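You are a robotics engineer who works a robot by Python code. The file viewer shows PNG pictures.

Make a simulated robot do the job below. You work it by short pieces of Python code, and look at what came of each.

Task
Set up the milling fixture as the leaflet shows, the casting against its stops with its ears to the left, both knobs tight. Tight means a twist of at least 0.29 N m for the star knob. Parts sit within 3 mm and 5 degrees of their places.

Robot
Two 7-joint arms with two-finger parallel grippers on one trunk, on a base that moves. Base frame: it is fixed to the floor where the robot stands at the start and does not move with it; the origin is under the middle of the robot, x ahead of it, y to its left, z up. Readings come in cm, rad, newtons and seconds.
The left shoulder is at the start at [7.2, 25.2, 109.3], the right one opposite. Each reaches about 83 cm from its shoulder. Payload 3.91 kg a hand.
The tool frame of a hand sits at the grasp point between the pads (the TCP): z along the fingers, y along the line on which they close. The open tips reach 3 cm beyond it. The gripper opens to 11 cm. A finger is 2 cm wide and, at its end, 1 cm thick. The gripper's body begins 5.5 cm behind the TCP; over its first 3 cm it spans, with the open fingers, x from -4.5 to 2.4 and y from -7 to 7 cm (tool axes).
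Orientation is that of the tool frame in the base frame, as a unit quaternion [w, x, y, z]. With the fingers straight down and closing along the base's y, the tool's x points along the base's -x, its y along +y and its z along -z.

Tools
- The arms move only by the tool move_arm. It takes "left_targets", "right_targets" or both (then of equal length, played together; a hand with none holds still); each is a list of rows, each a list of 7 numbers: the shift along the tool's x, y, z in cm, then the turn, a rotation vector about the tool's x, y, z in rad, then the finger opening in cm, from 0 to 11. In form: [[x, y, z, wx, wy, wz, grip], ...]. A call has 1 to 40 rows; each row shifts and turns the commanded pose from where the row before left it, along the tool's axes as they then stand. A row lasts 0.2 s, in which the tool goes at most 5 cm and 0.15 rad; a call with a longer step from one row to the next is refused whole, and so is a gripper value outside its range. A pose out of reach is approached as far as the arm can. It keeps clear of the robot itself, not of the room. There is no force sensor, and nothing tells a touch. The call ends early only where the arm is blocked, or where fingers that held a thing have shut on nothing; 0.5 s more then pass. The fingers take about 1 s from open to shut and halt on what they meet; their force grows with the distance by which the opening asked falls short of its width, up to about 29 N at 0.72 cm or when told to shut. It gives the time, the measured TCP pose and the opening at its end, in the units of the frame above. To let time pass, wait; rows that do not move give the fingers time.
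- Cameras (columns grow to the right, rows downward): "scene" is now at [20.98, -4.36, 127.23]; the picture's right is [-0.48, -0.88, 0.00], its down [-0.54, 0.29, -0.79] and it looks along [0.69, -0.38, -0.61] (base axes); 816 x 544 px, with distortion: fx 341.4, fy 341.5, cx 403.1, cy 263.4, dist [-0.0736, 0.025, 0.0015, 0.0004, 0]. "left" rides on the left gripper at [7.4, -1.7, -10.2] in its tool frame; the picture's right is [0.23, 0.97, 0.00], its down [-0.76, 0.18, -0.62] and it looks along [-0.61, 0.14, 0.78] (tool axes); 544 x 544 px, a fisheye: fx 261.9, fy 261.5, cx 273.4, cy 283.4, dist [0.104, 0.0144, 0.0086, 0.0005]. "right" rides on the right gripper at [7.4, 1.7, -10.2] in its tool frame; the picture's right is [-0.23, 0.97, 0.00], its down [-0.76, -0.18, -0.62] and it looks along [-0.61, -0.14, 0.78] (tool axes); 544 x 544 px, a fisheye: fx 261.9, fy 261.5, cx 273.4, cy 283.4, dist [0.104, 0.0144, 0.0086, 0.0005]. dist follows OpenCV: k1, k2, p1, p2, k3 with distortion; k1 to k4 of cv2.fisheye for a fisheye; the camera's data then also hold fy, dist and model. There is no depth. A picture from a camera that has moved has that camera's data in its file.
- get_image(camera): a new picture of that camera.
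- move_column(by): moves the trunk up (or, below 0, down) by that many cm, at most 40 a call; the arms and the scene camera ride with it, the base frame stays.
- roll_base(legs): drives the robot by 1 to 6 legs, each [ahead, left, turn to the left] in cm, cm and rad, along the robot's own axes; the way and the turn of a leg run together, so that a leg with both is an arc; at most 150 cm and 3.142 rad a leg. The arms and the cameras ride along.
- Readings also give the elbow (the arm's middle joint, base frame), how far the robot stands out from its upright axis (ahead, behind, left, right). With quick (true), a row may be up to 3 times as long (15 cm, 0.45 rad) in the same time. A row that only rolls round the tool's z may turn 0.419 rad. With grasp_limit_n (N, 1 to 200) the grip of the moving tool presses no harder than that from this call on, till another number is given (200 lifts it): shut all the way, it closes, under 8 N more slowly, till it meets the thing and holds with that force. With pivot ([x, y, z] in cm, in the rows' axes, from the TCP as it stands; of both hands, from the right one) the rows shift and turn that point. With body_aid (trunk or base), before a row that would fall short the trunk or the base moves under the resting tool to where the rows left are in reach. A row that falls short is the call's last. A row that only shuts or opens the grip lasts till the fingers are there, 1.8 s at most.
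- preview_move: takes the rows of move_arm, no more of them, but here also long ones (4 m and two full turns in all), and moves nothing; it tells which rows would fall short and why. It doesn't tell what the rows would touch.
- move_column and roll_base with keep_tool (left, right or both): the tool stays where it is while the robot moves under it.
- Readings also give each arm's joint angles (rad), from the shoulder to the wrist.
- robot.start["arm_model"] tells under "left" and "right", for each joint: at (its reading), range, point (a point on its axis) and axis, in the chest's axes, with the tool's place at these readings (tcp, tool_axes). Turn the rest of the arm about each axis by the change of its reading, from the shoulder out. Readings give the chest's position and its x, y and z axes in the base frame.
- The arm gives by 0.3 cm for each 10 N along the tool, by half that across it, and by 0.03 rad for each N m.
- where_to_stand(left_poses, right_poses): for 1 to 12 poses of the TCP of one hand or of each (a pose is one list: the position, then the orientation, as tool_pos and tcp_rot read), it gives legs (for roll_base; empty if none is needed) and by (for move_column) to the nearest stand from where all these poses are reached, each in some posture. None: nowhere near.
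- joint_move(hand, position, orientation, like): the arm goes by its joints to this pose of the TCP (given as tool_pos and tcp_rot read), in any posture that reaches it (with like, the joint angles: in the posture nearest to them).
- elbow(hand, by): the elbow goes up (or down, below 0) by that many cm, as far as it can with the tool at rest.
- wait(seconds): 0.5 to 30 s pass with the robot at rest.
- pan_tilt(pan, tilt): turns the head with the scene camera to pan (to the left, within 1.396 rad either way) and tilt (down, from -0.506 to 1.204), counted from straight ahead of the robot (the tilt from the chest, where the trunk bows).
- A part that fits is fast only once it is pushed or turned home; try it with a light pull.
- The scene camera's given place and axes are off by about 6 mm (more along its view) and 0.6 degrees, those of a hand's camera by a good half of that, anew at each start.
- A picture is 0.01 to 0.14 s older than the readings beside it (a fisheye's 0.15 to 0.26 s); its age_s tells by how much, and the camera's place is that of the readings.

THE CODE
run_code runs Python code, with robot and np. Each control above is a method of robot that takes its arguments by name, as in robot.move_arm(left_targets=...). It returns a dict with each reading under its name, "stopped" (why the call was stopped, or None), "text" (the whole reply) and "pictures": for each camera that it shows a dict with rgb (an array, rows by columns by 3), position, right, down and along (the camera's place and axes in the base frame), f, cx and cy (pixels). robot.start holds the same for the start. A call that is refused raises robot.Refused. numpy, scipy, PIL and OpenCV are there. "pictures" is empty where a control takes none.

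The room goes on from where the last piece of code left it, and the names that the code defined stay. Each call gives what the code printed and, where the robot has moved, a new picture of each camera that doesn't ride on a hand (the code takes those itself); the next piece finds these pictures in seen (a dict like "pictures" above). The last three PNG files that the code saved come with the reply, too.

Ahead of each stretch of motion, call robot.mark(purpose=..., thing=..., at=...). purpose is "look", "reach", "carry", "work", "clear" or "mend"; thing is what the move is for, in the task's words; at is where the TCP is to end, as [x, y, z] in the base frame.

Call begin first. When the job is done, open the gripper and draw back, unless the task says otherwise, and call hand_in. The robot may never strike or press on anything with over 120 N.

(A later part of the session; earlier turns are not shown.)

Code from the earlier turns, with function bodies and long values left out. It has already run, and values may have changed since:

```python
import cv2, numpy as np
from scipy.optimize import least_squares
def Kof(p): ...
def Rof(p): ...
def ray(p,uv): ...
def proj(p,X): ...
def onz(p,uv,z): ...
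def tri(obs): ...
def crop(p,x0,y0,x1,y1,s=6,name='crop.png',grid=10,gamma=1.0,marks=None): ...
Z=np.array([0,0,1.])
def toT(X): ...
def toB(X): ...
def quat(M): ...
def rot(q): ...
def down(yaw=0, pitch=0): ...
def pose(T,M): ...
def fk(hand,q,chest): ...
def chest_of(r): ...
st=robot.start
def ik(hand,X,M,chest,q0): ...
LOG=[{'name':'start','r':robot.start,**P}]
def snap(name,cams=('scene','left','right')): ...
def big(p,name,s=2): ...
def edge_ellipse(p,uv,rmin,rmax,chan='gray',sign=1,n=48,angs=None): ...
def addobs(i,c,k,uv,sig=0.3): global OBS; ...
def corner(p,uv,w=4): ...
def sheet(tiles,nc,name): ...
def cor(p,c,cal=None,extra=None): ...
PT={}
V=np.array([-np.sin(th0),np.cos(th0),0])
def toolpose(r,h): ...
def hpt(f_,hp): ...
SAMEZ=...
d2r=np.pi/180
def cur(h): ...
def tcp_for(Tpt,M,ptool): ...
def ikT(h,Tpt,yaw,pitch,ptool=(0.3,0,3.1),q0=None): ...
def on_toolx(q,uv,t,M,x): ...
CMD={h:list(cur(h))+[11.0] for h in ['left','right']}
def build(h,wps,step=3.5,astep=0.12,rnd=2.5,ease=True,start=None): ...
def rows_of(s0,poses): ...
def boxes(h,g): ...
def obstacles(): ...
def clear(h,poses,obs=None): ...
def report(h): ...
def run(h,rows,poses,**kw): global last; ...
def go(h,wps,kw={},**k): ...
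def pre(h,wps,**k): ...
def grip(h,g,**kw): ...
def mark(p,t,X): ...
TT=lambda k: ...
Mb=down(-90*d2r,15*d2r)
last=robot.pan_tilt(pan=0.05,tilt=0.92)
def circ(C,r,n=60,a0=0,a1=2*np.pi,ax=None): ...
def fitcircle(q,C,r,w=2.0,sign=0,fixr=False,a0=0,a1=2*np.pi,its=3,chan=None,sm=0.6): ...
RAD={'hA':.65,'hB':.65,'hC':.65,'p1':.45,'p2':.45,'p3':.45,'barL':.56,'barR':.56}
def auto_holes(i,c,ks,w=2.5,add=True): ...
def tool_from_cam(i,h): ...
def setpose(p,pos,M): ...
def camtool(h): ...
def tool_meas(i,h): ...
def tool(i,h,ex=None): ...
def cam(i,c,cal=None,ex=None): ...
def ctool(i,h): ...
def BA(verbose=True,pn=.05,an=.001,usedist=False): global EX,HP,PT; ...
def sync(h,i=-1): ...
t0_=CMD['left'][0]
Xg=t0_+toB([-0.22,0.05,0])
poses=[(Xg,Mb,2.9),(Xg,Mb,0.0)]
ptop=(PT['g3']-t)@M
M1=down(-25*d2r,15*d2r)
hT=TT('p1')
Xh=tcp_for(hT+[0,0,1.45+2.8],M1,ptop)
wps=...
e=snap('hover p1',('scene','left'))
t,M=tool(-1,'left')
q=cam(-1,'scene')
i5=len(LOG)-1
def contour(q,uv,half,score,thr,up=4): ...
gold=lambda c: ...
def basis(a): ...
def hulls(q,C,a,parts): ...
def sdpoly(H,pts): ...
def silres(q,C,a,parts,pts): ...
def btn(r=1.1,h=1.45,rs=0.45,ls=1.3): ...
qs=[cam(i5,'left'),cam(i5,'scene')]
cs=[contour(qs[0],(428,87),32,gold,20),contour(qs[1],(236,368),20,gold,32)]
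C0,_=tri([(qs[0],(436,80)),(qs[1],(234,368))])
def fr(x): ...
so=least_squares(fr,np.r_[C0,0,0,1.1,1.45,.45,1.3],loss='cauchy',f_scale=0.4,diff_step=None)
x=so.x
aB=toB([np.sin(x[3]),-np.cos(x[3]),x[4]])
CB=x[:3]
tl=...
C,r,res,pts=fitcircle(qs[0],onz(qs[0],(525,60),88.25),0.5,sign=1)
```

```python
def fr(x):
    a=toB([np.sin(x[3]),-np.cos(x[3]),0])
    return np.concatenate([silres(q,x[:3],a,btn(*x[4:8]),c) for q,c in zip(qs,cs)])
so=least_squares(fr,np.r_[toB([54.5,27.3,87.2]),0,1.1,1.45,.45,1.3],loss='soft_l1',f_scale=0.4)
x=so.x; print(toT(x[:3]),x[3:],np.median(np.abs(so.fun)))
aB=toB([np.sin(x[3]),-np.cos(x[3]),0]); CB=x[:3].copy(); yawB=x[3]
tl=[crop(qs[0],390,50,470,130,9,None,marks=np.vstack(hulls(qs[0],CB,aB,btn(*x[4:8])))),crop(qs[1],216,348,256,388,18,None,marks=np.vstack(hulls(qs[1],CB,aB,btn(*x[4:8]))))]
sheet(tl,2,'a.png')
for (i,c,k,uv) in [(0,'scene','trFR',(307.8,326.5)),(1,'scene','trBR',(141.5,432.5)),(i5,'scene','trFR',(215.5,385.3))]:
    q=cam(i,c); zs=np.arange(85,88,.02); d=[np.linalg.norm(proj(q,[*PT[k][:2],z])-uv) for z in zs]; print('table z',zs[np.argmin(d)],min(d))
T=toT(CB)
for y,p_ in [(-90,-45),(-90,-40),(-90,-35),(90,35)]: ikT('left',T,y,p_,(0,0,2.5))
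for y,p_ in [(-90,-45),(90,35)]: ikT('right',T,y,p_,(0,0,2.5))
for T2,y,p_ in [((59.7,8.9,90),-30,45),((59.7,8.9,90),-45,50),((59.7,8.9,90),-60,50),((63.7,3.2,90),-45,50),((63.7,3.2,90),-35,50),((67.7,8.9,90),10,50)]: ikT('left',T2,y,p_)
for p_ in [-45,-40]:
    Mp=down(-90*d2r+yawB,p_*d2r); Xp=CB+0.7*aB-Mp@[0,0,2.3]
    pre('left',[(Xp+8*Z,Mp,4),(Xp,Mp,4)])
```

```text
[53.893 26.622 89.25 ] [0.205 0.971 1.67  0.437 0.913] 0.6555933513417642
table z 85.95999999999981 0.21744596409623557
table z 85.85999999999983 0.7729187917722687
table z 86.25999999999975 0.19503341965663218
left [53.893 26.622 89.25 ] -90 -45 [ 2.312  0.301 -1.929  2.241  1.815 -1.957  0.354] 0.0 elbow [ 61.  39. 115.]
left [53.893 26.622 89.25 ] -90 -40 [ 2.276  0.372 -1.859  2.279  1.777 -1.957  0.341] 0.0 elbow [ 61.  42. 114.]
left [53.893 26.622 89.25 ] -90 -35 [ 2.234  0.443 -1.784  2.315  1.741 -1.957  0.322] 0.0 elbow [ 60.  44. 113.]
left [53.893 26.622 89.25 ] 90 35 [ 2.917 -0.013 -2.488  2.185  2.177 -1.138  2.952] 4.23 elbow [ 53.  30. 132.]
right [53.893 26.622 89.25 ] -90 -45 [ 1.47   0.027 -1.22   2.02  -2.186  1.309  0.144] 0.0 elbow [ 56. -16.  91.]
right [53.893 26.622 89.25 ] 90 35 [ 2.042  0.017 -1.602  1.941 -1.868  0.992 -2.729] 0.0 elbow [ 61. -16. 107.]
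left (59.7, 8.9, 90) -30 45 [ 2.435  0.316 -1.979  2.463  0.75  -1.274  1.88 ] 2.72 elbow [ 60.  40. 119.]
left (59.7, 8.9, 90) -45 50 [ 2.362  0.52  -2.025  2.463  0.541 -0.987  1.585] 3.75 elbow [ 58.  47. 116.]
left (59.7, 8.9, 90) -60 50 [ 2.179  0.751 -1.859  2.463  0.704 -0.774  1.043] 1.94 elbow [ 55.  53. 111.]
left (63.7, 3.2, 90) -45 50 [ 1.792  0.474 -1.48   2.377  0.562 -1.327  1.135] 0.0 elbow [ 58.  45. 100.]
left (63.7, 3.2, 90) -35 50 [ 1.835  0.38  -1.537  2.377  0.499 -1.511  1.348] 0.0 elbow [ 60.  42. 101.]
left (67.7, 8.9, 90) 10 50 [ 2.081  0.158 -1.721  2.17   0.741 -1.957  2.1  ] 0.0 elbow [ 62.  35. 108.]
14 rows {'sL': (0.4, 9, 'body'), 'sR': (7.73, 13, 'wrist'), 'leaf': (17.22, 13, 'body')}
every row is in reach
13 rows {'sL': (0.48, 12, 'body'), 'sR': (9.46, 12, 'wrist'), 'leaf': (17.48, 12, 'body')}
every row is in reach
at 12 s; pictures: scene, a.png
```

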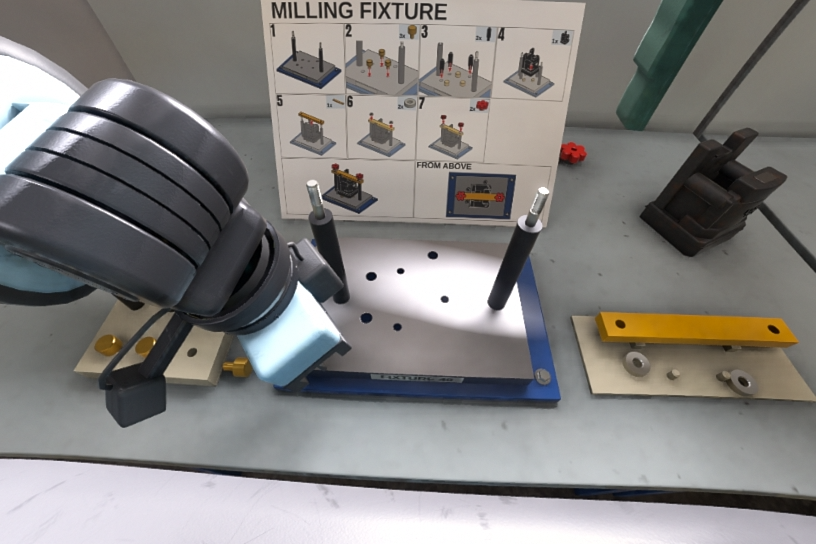

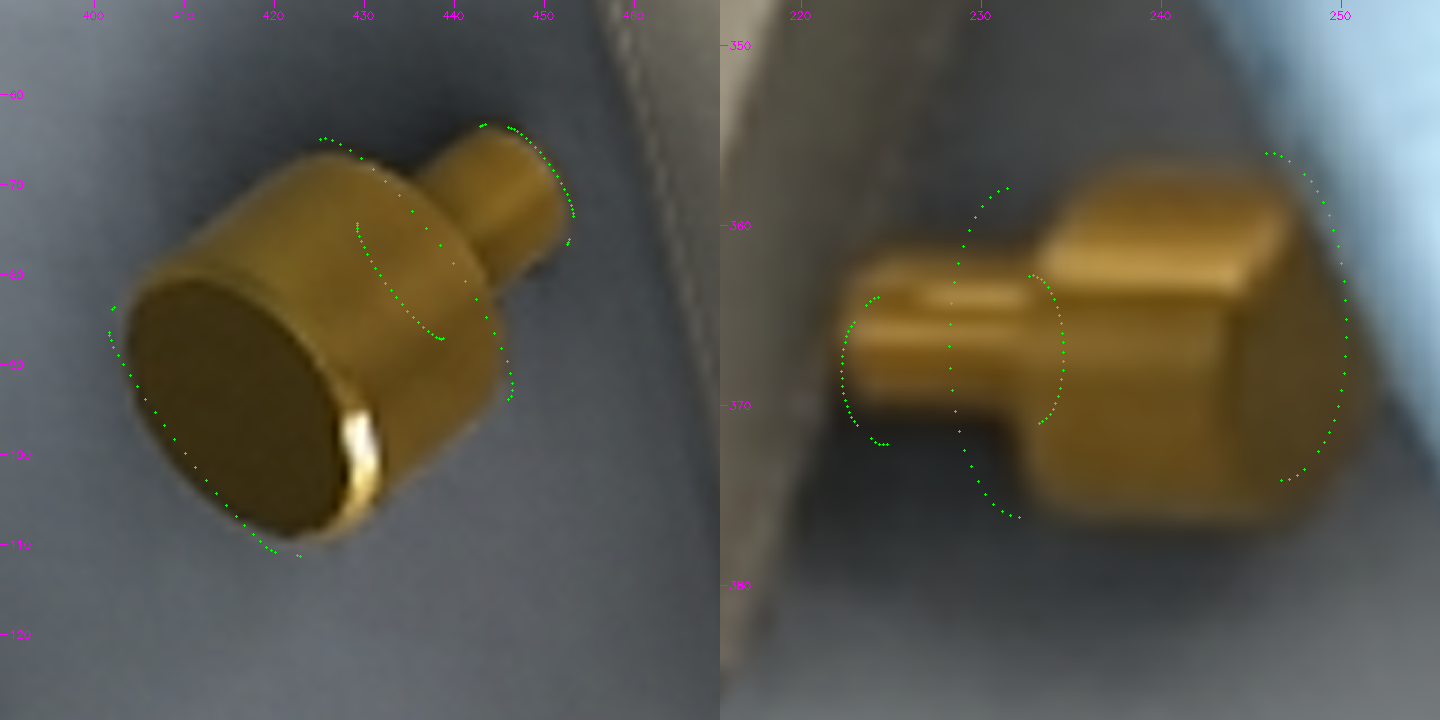

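```python
gold=lambda c:(c[...,0]-1.5*c[...,2])
cs=[contour(qs[0],(428,87),32,gold,5),contour(qs[1],(238,368),20,gold,5)]
def fr(x):
    a=toB([np.sin(x[3])*np.cos(x[4]),-np.cos(x[3])*np.cos(x[4]),np.sin(x[4])])
    return np.concatenate([silres(q,x[:3],a,btn(*x[5:9]),c) for q,c in zip(qs,cs)])
so=least_squares(fr,np.r_[toB([54.5,27.3,87.2]),0,0.4,1.1,1.45,.45,1.5],loss='soft_l1',f_scale=0.4)
x=so.x; print(toT(x[:3]),x[3:],np.median(np.abs(so.fun)))
aB=toB([np.sin(x[3])*np.cos(x[4]),-np.cos(x[3])*np.cos(x[4]),np.sin(x[4])]); CB=x[:3].copy(); yawB=x[3]; tiltB=x[4]
tl=[crop(qs[0],390,50,470,130,9,None,marks=np.vstack(hulls(qs[0],CB,aB,btn(*x[5:9])))),crop(qs[1],216,348,256,388,18,None,marks=np.vstack(hulls(qs[1],CB,aB,btn(*x[5:9])))),
crop(qs[0],390,50,470,130,9,None,marks=cs[0]),crop(qs[1],216,348,256,388,18,None,marks=cs[1])]
sheet(tl,2,'a.png')
```

```text
[54.043 26.432 89.002] [-0.006  0.449  0.954  1.329  0.445  1.393] 0.2550374850858361
at 12 s; pictures: a.png
```

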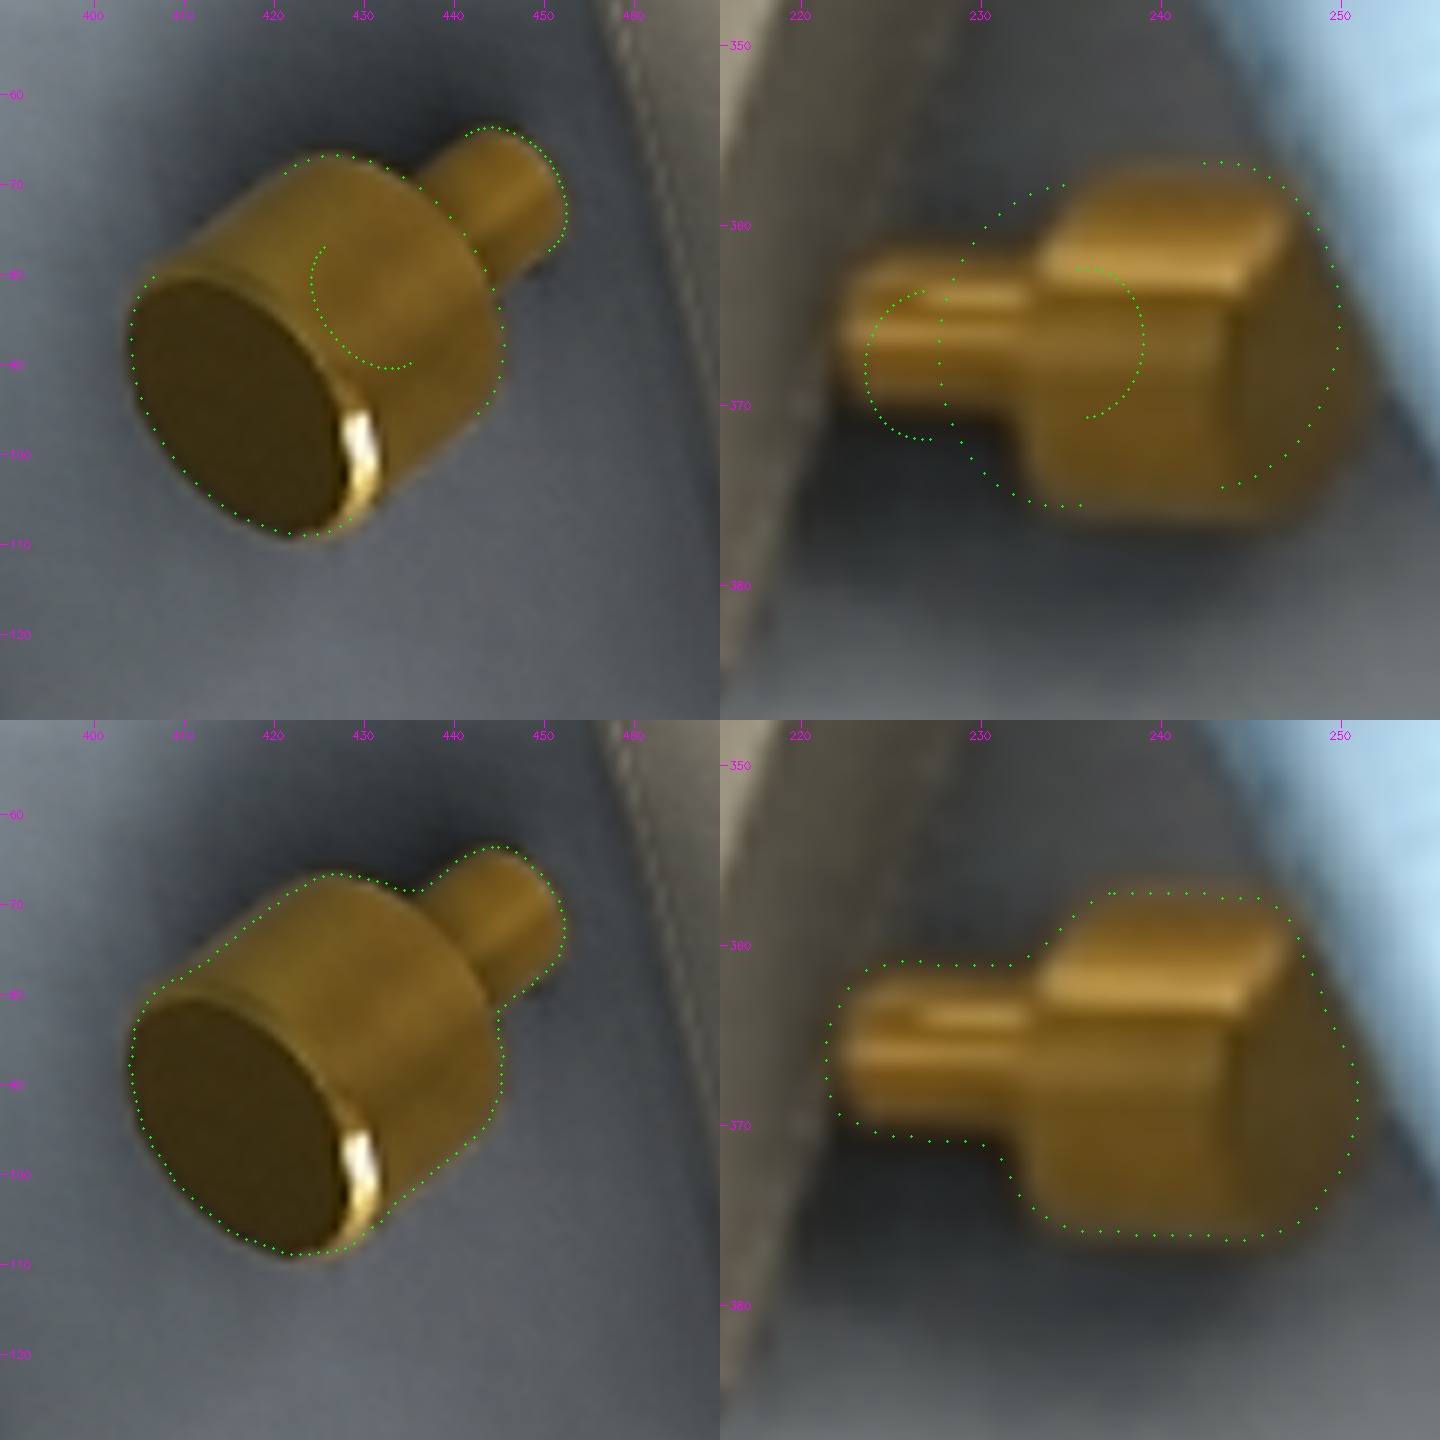

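```python
e=snap('fallen',('scene','left')); i6=len(LOG)-1
print(e['left']['age_s'],e['scene']['age_s'],e['left']['position'],LOG[i5]['left']['position'])
qs=[cam(i6,'left'),cam(i6,'scene')]
cs=[contour(qs[0],(428,87),40,gold,8),contour(qs[1],(238,368),20,gold,15)]
so=least_squares(fr,np.r_[toB([54.5,27.3,87.2]),0,0.4,1.1,1.45,.45,1.5],loss='soft_l1',f_scale=0.4)
x=so.x; print(toT(x[:3]),x[3:],np.median(np.abs(so.fun)))
aB=toB([np.sin(x[3])*np.cos(x[4]),-np.cos(x[3])*np.cos(x[4]),np.sin(x[4])]); CB=x[:3].copy(); yawB=x[3]; tiltB=x[4]
tl=[crop(qs[0],390,50,470,130,9,None,marks=np.vstack(hulls(qs[0],CB,aB,btn(*x[5:9])))),crop(qs[1],216,348,256,388,18,None,marks=np.vstack(hulls(qs[1],CB,aB,btn(*x[5:9]))))]
sheet(tl,2,'a.png')
```

```text
0.192 0.043 [ 50.58 -11.18 105.5 ] [ 50.58 -11.18 105.5 ]
[54.014 26.416 89.074] [-0.001  0.438  0.944  1.324  0.435  1.37 ] 0.23413792233928632
at 12 s; pictures: a.png
```

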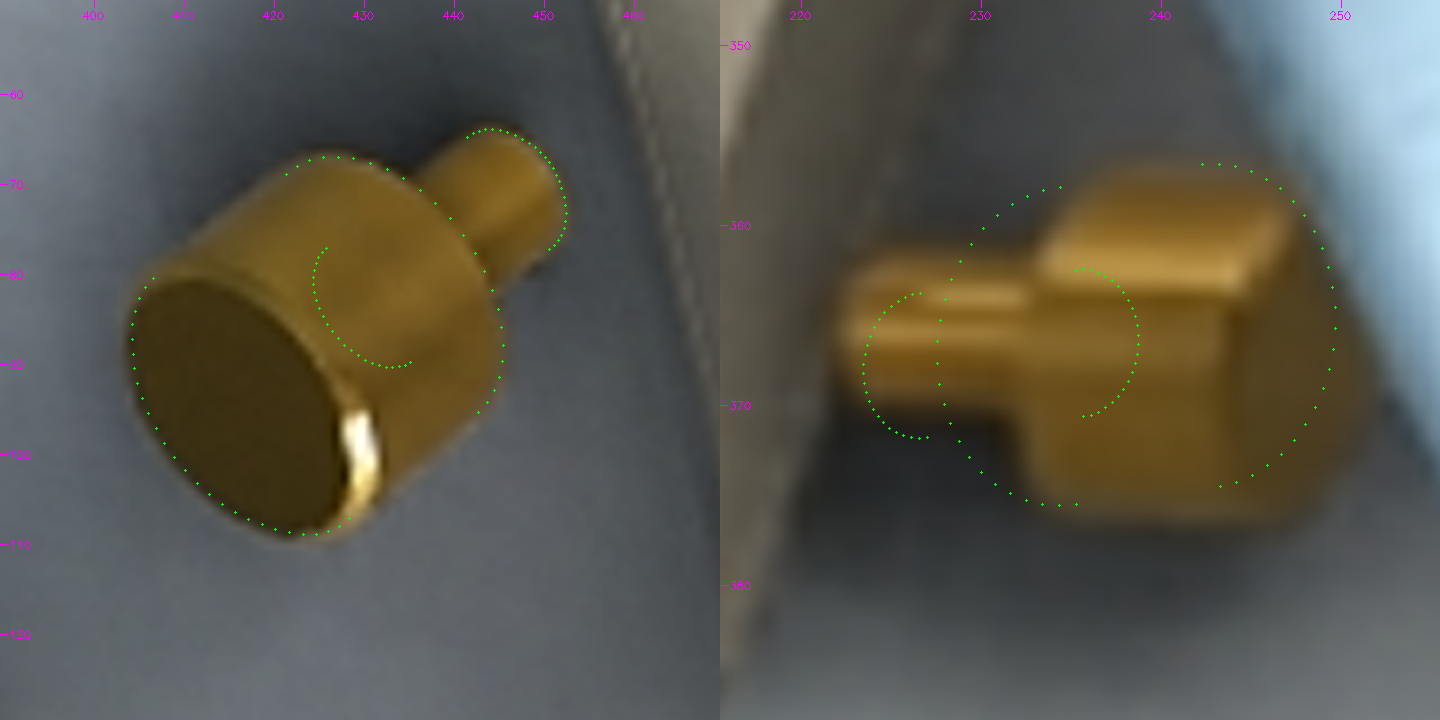

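```python
print(LOG[i5]['left']['age_s'])
def axis_of(y,t): return toB([np.sin(y)*np.cos(t),-np.cos(y)*np.cos(t),np.sin(t)])
tl=[]
for j in [0,1]:
    cj=cs[j] if j==0 else cs[1][~((cs[1][:,0]>247)&(cs[1][:,1]<368))]
    def f1(x):
        return silres(qs[j],toB([x[0],x[1],86.0+x[4]*np.cos(x[3])]),axis_of(x[2],x[3]),btn(*x[4:8]),cj)
    for t0_ in [0,0.4]:
        so=least_squares(f1,[54.6,27.0,0,t0_,1.1,1.45,.45,1.5],loss='soft_l1',f_scale=0.4); x=so.x; print(j,x,np.median(np.abs(so.fun)))
    H=np.vstack(hulls(qs[j],toB([x[0],x[1],86.0+x[4]*np.cos(x[3])]),axis_of(x[2],x[3]),btn(*x[4:8])))
    tl.append(crop(qs[0],390,50,470,130,9,None,marks=H) if j==0 else crop(qs[1],216,348,256,388,18,None,marks=H))
sheet(tl,2,'a.png')
```

```text
0.192
0 [54.903 27.019 -0.02   0.488  1.069  1.463  0.494  1.615] 0.134783031537836
0 [54.903 27.019 -0.02   0.488  1.069  1.463  0.494  1.615] 0.1347818313521998
1 [54.775 27.281 -0.028  0.092  1.013  1.295  0.51   1.646] 0.09759878885765261
1 [54.776 27.253 -0.043  0.136  1.014  1.266  0.512  1.713] 0.0992871992549027
at 12 s; pictures: a.png
```

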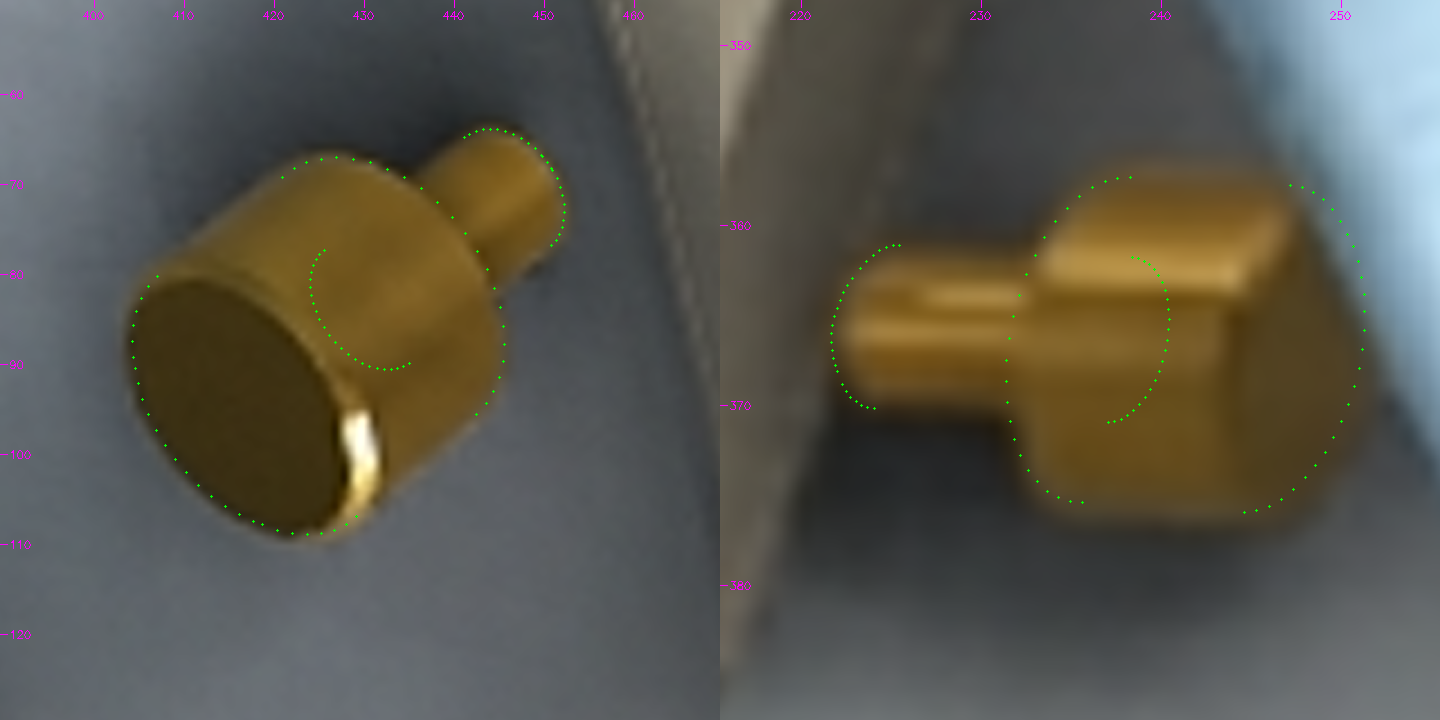

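```python
q=cam(i6,'scene'); X_,M_,pts=fk('left',last['left_joint angles'],chest_of(last)); print(toT(np.array(pts)),toT(q['position']))
Wc=pts[5]; fa=pts[4]-pts[5]; fa/=np.linalg.norm(fa)
def raydist(q,uv,A,a):
    d=ray(q,uv); n=np.cross(d,a); s=np.linalg.lstsq(np.c_[a,-d],q['position']-A,rcond=None)[0]
    return round(float((q['position']-A)@n/np.linalg.norm(n)),2),round(float(s[0]),1)
for uv in [(130,80),(170,91),(230,138),(248,185),(75,96),(40,75),(2,58),(2,297),(50,304),(90,290),(130,302),(243,203),(268,222),(215,314)]: print(uv,raydist(q,uv,Wc,fa))
t,M=tool(i6,'left')
for uv in [(290,245),(235,333),(200,326)]: print('ring',uv,raydist(q,uv,t,M[:,2]))
ql=cam(i6,'left'); Rc=Rof(ql)
cb=np.array([ql['position']+Rc@[a,b,c] for a in(-1.4,1.4) for b in (-1.4,1.4) for c in (0,-2.8)])
crop(q,0,40,380,450,3,'a.png',grid=20,marks=np.vstack([proj(q,[Wc+s*fa for s in np.arange(0,15,.3)]),proj(q,[t-s*M[:,2] for s in np.arange(0,19,.3)])]+[proj(q,np.linspace(cb[i],cb[j],20)) for i in range(8) for j in range(i) if bin(i^j).count('1')==1]))
q=cam(0,'scene'); X_,M_,pts=fk('right',st['right_joint angles'],chest_of(st)); Wc=pts[5]; fa=pts[4]-pts[5]; fa/=np.linalg.norm(fa)
for uv in [(600,32),(640,42),(665,50),(700,99),(686,100)]: print('r',uv,raydist(q,uv,Wc,fa))
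```

```text
[[ 28.654  25.728 109.358]
 [ 28.743  32.728 109.361]
 [ 37.076  38.237 109.394]
 [ 58.096  48.666 110.26 ]
 [ 57.938  38.643 112.512]
 [ 51.588  19.043 115.996]
 [ 52.476  17.979 110.675]] [ 41.679   7.631 125.18 ]
(130, 80) (4.26, -2.4)
(170, 91) (3.89, -3.9)
(230, 138) (2.47, -5.7)
(248, 185) (0.99, -6.1)
(75, 96) (3.81, 1.6)
(40, 75) (4.52, 2.5)
(2, 58) (5.08, 3.4)
(2, 297) (-5.25, 1.6)
(50, 304) (-4.89, -0.5)
(90, 290) (-4.0, -1.0)
(130, 302) (-3.93, -3.2)
(243, 203) (0.37, -5.9)
(268, 222) (-0.14, -7.1)
(215, 314) (-3.43, -6.7)
ring (290, 245) (-3.38, -10.8)
ring (235, 333) (3.0, -9.5)
ring (200, 326) (3.45, -12.3)
r (600, 32) (5.32, 15.4)
r (640, 42) (4.24, 19.1)
r (665, 50) (3.58, 21.6)
r (700, 99) (4.16, 29.3)
r (686, 100) (4.84, 27.9)
at 12 s; pictures: a.png
```

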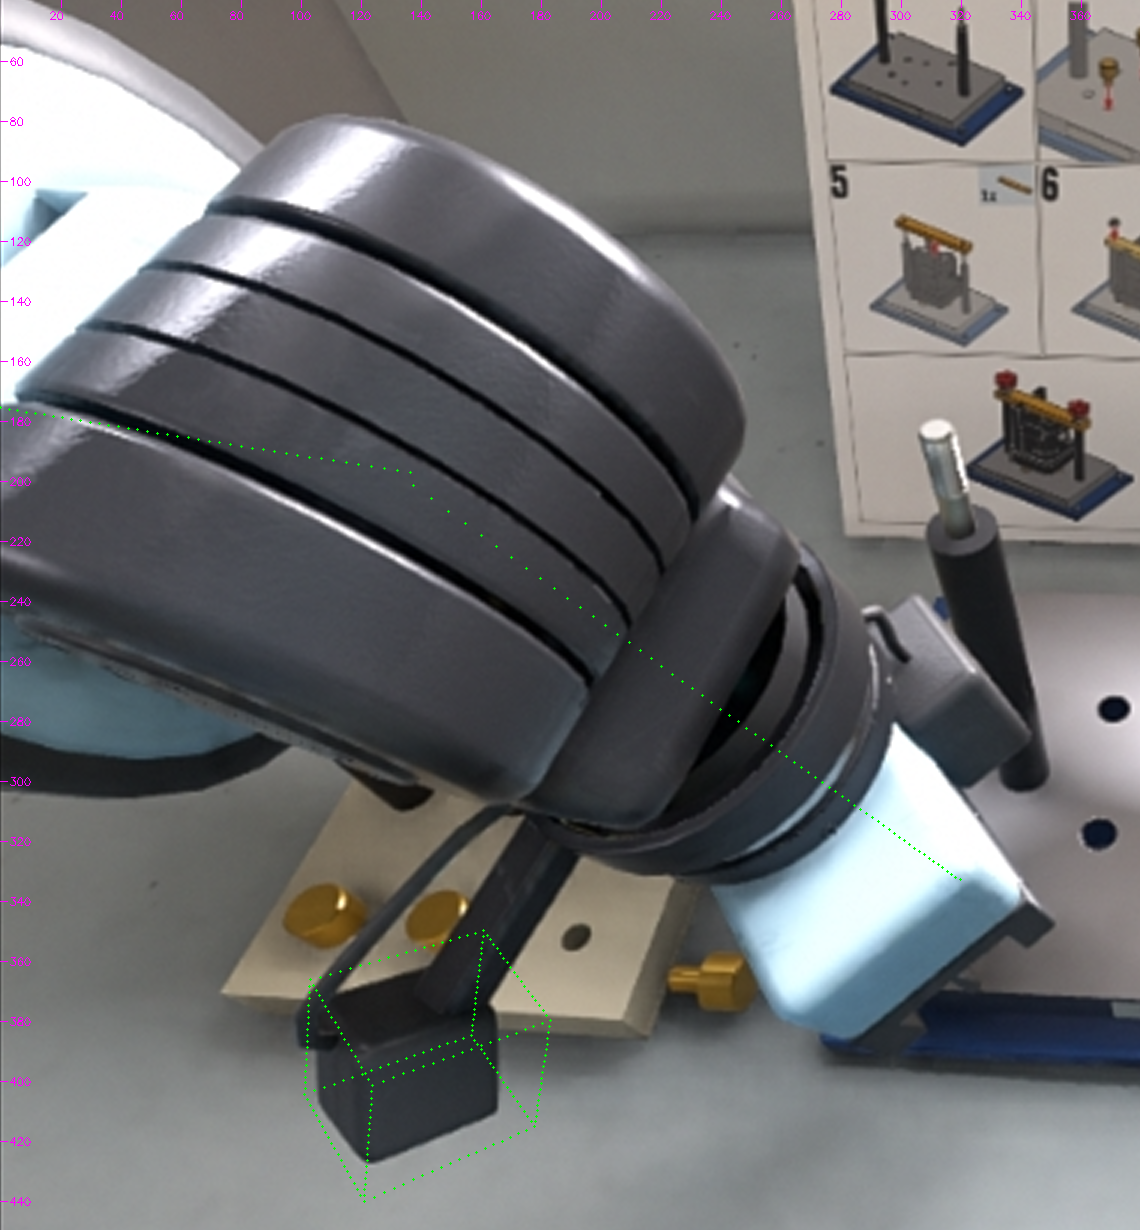

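```python
def boxes(h,g):
    cy=-1.9 if h=='left' else 1.9; w=max(5.6,g/2+1.6)
    return {'fin':((-1,-g/2-1.6,-5.5),(1,g/2+1.6,3.0)),'body':((-2.5,-w,-11.5),(2.5,w,-5.5)),'bump':((-4.5,-2.1,-10.5),(-2.4,2.1,-5.5)),'cam':((6.4,cy-1.5,-13),(9.8,cy+1.5,-9.3)),'brk':((2.4,min(0,cy)-1,-15),(8.5,max(0,cy)+1,-11.3)),'ring':((-3.5,-3.5,-15),(3.5,3.5,-10.5))}
def segd(O,a,b):
    t=np.clip((O-a)@(b-a)/((b-a)@(b-a)),0,1); return np.linalg.norm(O-a-t[:,None]*(b-a),axis=1)
def armclear(h,poses,obs=None,every=1):
    obs=obs or obstacles(); q=np.array(last[h+'_joint angles']); out={}
    for i,(p,M,g) in list(enumerate(poses))[::-every][::-1]:
        q,e=ik(h,p,M,chest_of(last),q); pts=fk(h,q,chest_of(last))[2]; a=pts[5]; b=a+(pts[4]-a)*1.5
        for k,O in obs.items():
            d=(segd(O[:,:3],a,b)-O[:,3]).min()-5.6
            if d<out.get(k,(99,))[0]: out[k]=(round(float(d),1),i)
    return out,q
def pre(h,wps,obs=None,**k):
    rows,poses=build(h,wps,**k); print(len(rows),'rows',clear(h,poses,obs),'forearm',*armclear(h,poses,obs)); print(robot.preview_move(**{h+'_targets':rows})['text'])
CB=toB([54.8,27.3,87.08]); yawB=-0.025; aB=axis_of(yawB,0)
Mp=down(-90*d2r+yawB,-40*d2r)
# underside centre of the head sits at pad x=+0.38, 0.12 behind the tip edge
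Xp=CB-Mp@[0.38,0,2.88]
mark('mend','fallen rest button',Xp)
last=robot.roll_base(legs=[[-7,0,0]]); print(last['text'])
e=snap('backed'); i7=len(LOG)-1
for h in ['left','right']: sync(h)
big(e['left'],'left.png')
pre('left',[(Xp+3*Z-1.5*V,Mp,4.0)])
```

```text
time_s: 13.5
left_tool_pos: [47.05, -16.32, 97.48]
left_tcp_rot: [0.093, 0.685, 0.717, -0.087]
left_finger_gap: 0.02
left_joint angles: [2.103, 0.597, -1.304, 2.45, 1.566, -1.6, 0.99]
left_elbow: [70.28, 7.98, 109.94]
right_tool_pos: [35.74, -40.56, 118.14]
right_tcp_rot: [0.0, 0.326, 0.945, -0.001]
right_finger_gap: 11.01
right_joint angles: [2.567, 0.684, -1.255, 1.861, -0.995, 2.011, -1.773]
right_elbow: [13.56, -56.26, 122.76]
trunk travel left (down, up): [-35.7, 15.7]
robot x, y, heading: [15.83, -2.4, -0.666]
stands out: [43.7, 30.5, 48.4, 51.2]
chest position: [20.14, -5.62, 110.38]
chest axes: [[0.6802, -0.5325, -0.5037], [0.6164, 0.7874, 0.0], [0.3966, -0.3105, 0.8639]]
head pan, tilt: [0.049, 0.918]
12 rows {'sL': (2.28, 11, 'body'), 'sR': (14.31, 11, 'ring'), 'leaf': (19.35, 11, 'body')} forearm {'sL': (2.8, 11), 'sR': (10.9, 11), 'leaf': (24.7, 11)} [ 2.326  0.337 -1.894  2.007  1.692 -1.957  0.037]
every row is in reach
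at 13 s; pictures: scene, left.png
```

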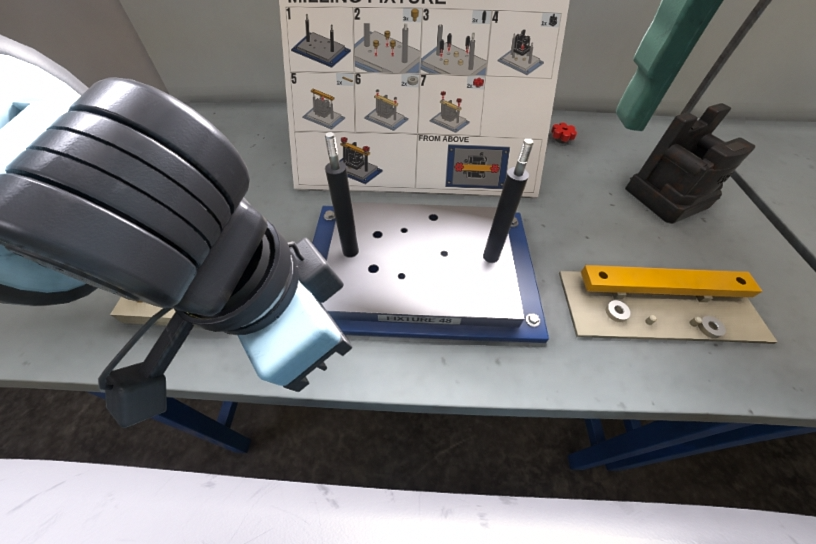

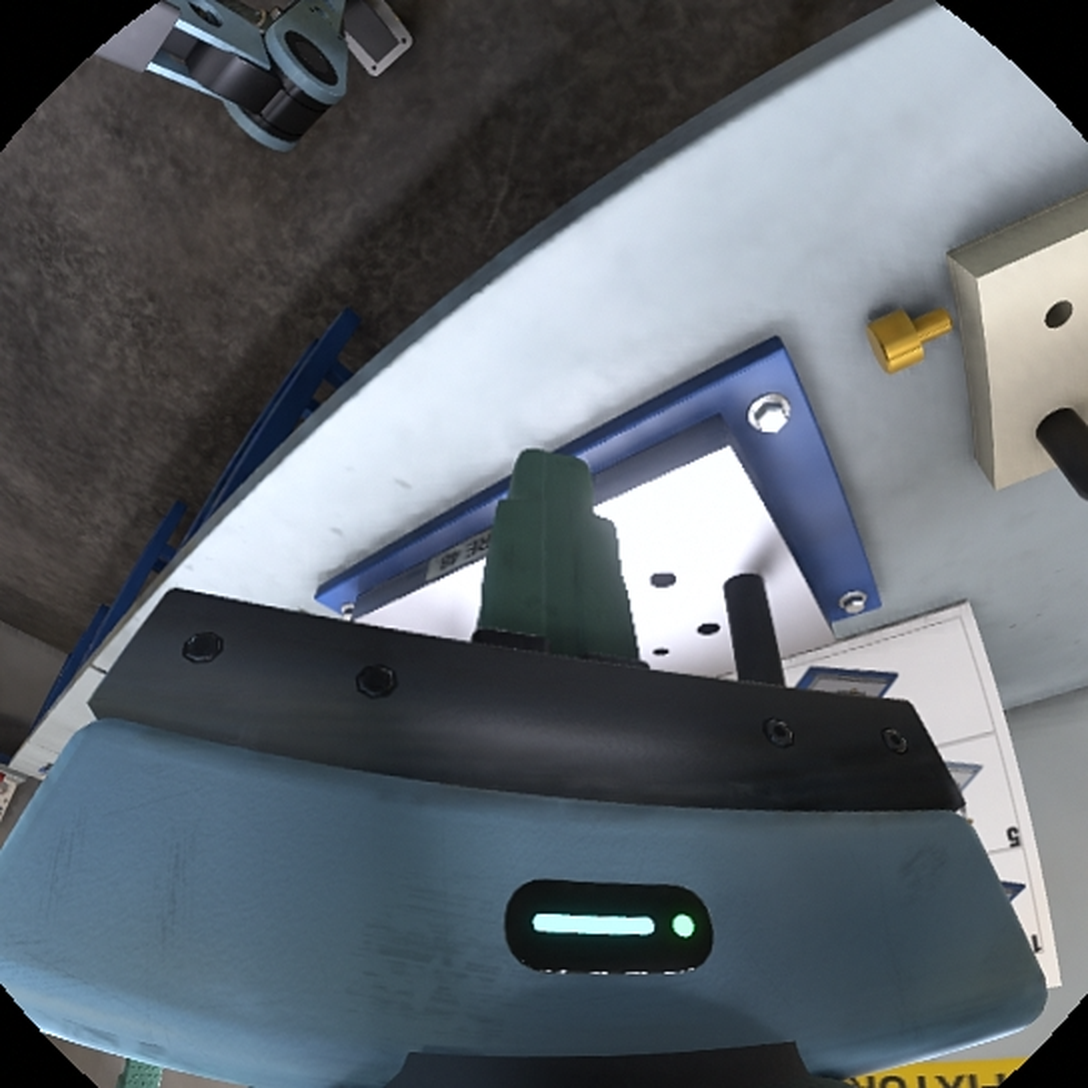

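```python
auto_holes(i7,'scene',RAD.keys()); auto_holes(i7,'left',['hB']); auto_holes(i7,'right',['hA','hB','p1','p2','p3','barL','barR'])
for k,uv in {'knobR':(565,128.3)}.items(): pass
q=cam(i7,'left'); cj=contour(q,(450,170),32,gold,12)
def f1(x): return silres(q,toB([x[0],x[1],86.0+x[3]]),axis_of(x[2],0),btn(*x[3:7]),cj)
so=least_squares(f1,[54.6,27.0,0,1.1,1.45,.45,1.5],loss='soft_l1',f_scale=0.4); x=so.x; print(x,np.median(np.abs(so.fun)))
CB=toB([x[0],x[1],87.08]); yawB=x[2]; aB=axis_of(yawB,0)
Mp=down(-90*d2r+yawB,-40*d2r); Xp=CB-Mp@[0.38,0,2.88]
wps=[(Xp+3*Z-1.2*V,Mp,4.0)]
rows,poses=build('left',wps); c=clear('left',poses); print(c)
if c['sL'][0]>1.5:
    mark('mend','fallen rest button',Xp)
    run('left',rows,poses)
    e=snap('above fallen',('scene','left')); big(e['left'],'left.png')
```

```text
7 scene hA d [0.007 0.022] r 0.684 res 0.1 60
7 scene hB d [-0.001  0.017] r 0.667 res 0.01 60
7 scene hC d [-0.028  0.028] r 0.672 res 0.02 60
7 scene p1 d [0.013 0.019] r 0.467 res 0.1 60
7 scene p2 d [-0.023  0.028] r 0.461 res 0.0 60
7 scene p3 d [0.007 0.025] r 0.476 res 0.0 60
7 scene barL d [0.011 0.022] r 0.58 res 0.01 60
7 scene barR d [0.019 0.03 ] r 0.578 res 0.06 60
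7 left hB d [ 0.158 -0.183] r 0.686 res 0.15 60
7 right hA d [-0.067  0.136] r 0.65 res 0.1 60
7 right hB d [-0.07   0.144] r 0.635 res 0.02 60
7 right p1 d [-0.102  0.102] r 0.435 res 0.01 60
7 right p2 d [-0.076  0.121] r 0.434 res 0.02 60
7 right p3 d [-0.117  0.106] r 0.407 res 0.1 60
7 right barL d [-0.05   0.034] r 0.55 res 0.01 60
7 right barR d [-0.033  0.011] r 0.531 res 0.01 60
[54.633 27.146  0.007  1.047  1.293  0.473  1.547] 0.11147966661991404
{'sL': (2.14, 11, 'body'), 'sR': (14.44, 11, 'ring'), 'leaf': (19.27, 11, 'body')}
left t 16.3 tcp(T) [54.483 23.711 92.01 ] err [-0.165 -0.093 -0.032] rot err mrad [ 2.197  4.911 -0.644] gap 3.93 stopped None q [2.491, 0.274, -2.063, 2.004, 1.803, -1.784, 0.023]
   >> left joints allow a turn about the tool's z of: [2.967, -3.142]
at 16 s; pictures: scene, left.png
```

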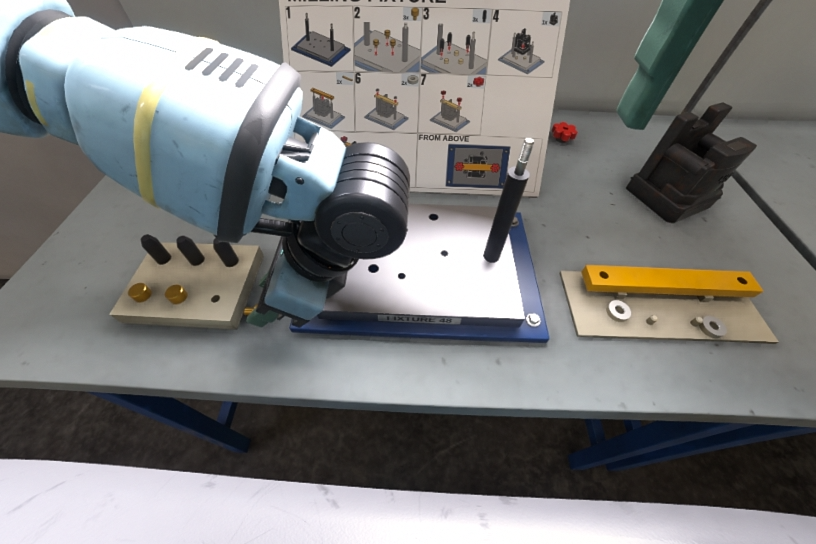

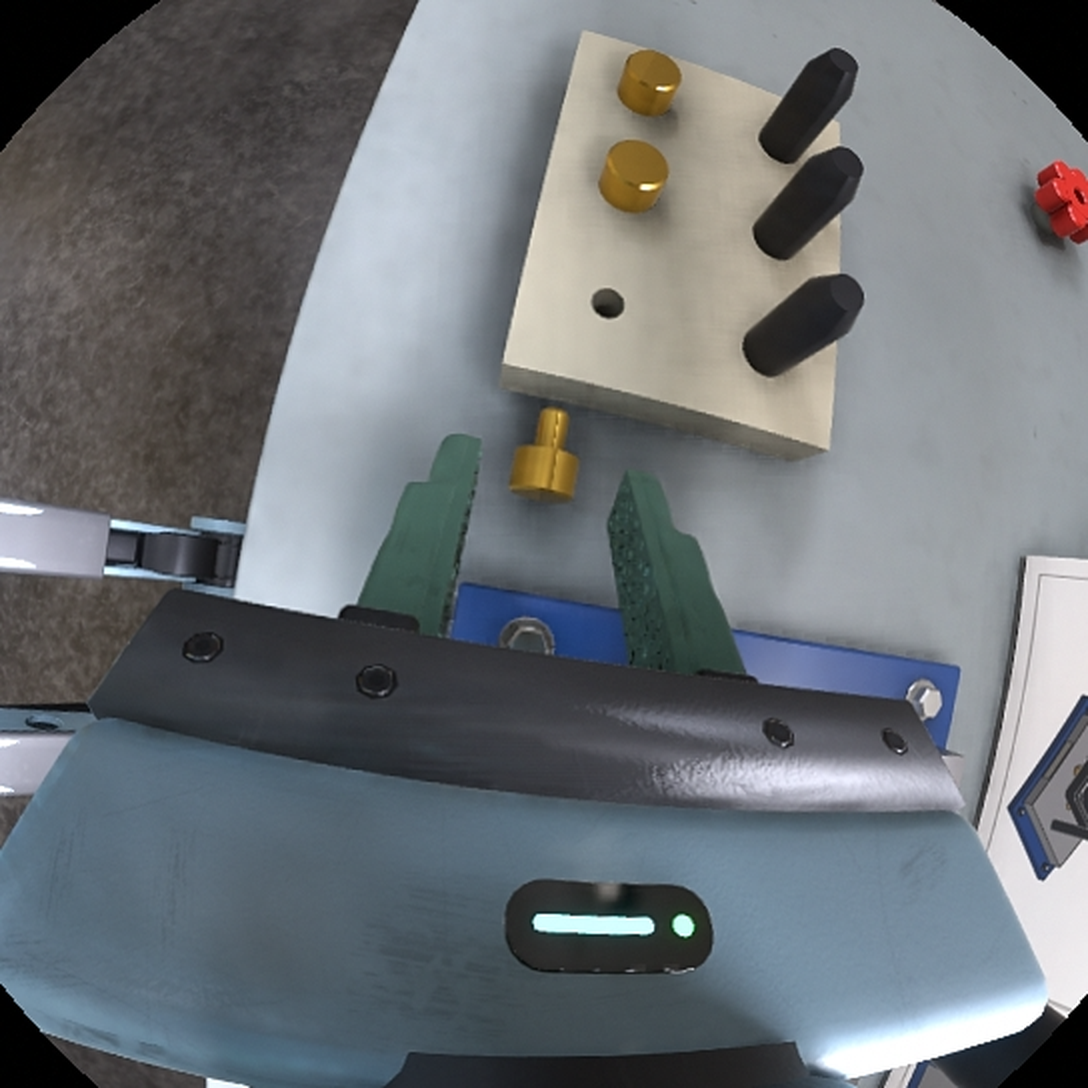

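```python
i8=len(LOG)-1
q=cam(i8,'left')
def auto_tops(i,c,ks,w=2.5):
    i=i%len(LOG); q=cam(i,c); tl=[]
    for k in ks:
        C,r,res,pts=fitcircle(q,PT[k],1.0 if k[0]=='g' else 0.6,w=w)
        print(i,c,k,'d',toT(C-PT[k])[:2],round(r,3),round(res,2)); uv=proj(q,C)
        if abs(r-(1.02 if k[0]=='g' else 0.6))<0.07: addobs(i,c,k,uv,0.5)
        tl.append(crop(q,int(uv[0]-32),int(uv[1]-32),int(uv[0]-32)+64,int(uv[1]-32)+64,6,None,marks=pts,gamma=0.7))
    return tl
tl=auto_tops(i8,'left',['g1','g2','k1','k2','k3'])
RAD['t3']=0.56; PT['t3']=np.array([*PT['g3'][:2],88.22]); SAMEZ[1]=('trFL','trFR','trBR','t3','t2','t1')
HOLES=['hA','hB','hC','p1','p2','p3','barL','barR']
for i,c in [(i5,'left'),(i5,'scene'),(i7,'left'),(i8,'left'),(i8,'scene')]: auto_holes(i,c,['t3'],w=3.5)
auto_holes(i8,'scene',['hA','hC','p1','p3','barL','barR'])
for i,k,uv in [(i8,'trFL',(583,30)),(i8,'trFR',(502,363)),(i8,'trBR',(829,449)),(i7,'trFR',(975,278)),(i7,'trBR',(994,489)),(i8,'tbFR',(502,389)),(i7,'tbFR',(947,253))]:
    uv=np.array(uv)/2-.25; addobs(i,'left',k,uv,0.6)
    tl.append(crop(LOG[i]['left'],int(uv[0]-16),int(uv[1]-16),int(uv[0]-16)+32,int(uv[1]-16)+32,12,None,marks=[uv],gamma=0.7))
addobs(0,'scene','tbFR',(307.8,326.5),0.6);addobs(i5,'scene','tbFR',(215.5,385.3),0.6)
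sheet(tl,4,'a.png')
BA(usedist=True)
qs=[cam(i7,'left'),cam(i8,'left')]; cs=[contour(qs[0],(450,170),32,gold,5),contour(qs[1],(272,234),36,gold,5)]
def fr(x): return np.concatenate([silres(q,toB(x[:3]),axis_of(x[3],x[4]),btn(*x[5:9]),c) for q,c in zip(qs,cs)])
so=least_squares(fr,[54.6,27.2,87.1,0,0,1.1,1.45,.45,1.5],loss='soft_l1',f_scale=0.4); x=so.x; print(x,np.median(np.abs(so.fun)))
crop(qs[1],220,190,330,280,10,'b.png',marks=np.vstack(hulls(qs[1],toB(x[:3]),axis_of(x[3],x[4]),btn(*x[5:9]))))
```

```text
8 left g1 d [0.032 0.054] 1.103 0.14
8 left g2 d [-0.047  0.033] 1.1 0.11
8 left k1 d [0.087 0.229] 0.606 0.12
8 left k2 d [0.062 0.167] 0.609 0.11
8 left k3 d [0.04  0.096] 0.607 0.11
5 left t3 d [0.065 0.099] r 0.573 res 0.08 59
5 scene t3 d [0.082 0.128] r 0.553 res 0.0 60
7 left t3 d [0.03  0.153] r 0.57 res 0.08 60
8 left t3 d [0.01  0.131] r 0.569 res 0.09 60
8 scene t3 d [0.1   0.093] r 0.543 res 0.09 60
8 scene hA d [0.003 0.006] r 0.683 res 0.1 60
8 scene hC d [-0.027  0.013] r 0.671 res 0.01 60
8 scene p1 d [-0.009  0.006] r 0.468 res 0.03 60
8 scene p3 d [0.004 0.016] r 0.469 res 0.09 60
8 scene barL d [0.002 0.01 ] r 0.578 res 0.08 60
8 scene barR d [0.004 0.013] r 0.575 res 0.06 60
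  big (1, 'scene', 'g3') [-0.394 -1.279]
cost 58.22162657893588 305 HP [ 0.959  5.575  3.013  2.322 -6.376  2.512  4.59 ] ex rms [0.034 0.032 0.041 0.329 0.181 0.337]
scene [ 0.247  0.115 -0.263] [-0.216  0.06  -0.439] sd [0.052 0.065 0.058] [0.084 0.063 0.056]
left [0.011 0.083 0.343] [-0.091 -0.029  0.225] sd [0.014 0.032 0.045] [0.076 0.056 0.053]
right [0.207 0.269 0.306] [-0.062  0.021 -0.146] sd [0.015 0.033 0.046] [0.072 0.058 0.053]
barL [ 61.118 -17.845  89.206] [0.042 0.056 0.076]
barR [ 61.108 -36.917  89.215] [0.057 0.078 0.076]
g1 [55.621 42.42  89.697] [0.044 0.043 0.063]
g2 [55.666 37.406 89.698] [0.043 0.043 0.063]
g3 [55.617 32.428 89.698] [0.043 0.039 0.062]
hA [60.713 12.583 89.222] [0.034 0.031 0.061]
hB [66.721 12.575 89.228] [0.04  0.035 0.061]
hC [70.542  4.649 89.221] [0.044 0.041 0.061]
k1 [61.664 42.423 92.781] [0.049 0.044 0.056]
k2 [61.659 37.414 92.781] [0.045 0.042 0.056]
k3 [61.643 32.42  92.783] [0.043 0.037 0.056]
knobL [82.099 50.386 88.62 ] [0.363 0.074 0.248]
knobR [ 97.97  -22.319  88.539] [0.373 0.696 0.445]
p1 [59.709  8.857 89.22 ] [0.033 0.033 0.061]
p2 [67.724  8.858 89.222] [0.04  0.036 0.061]
p3 [63.705  3.243 89.222] [0.036 0.037 0.061]
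sL [ 63.51   15.944 106.957] [0.049 0.042 0.063]
sR [ 63.526  -3.072 106.961] [0.044 0.052 0.062]
t3 [55.673 32.517 88.216] [0.044 0.034 0.065]
tbFR [52.781 29.578 85.812] [0.064 0.044 0.115]
trBR [64.715 29.503 88.215] [0.062 0.04  0.066]
trFL [52.738 45.491 88.217] [0.054 0.049 0.065]
trFR [52.654 29.472 88.215] [0.042 0.039 0.065]
[54.715 27.173 86.973  0.006 -0.014  1.054  1.32   0.492  1.534] 0.1709484836754669
at 16 s; pictures: a.png, b.png
```

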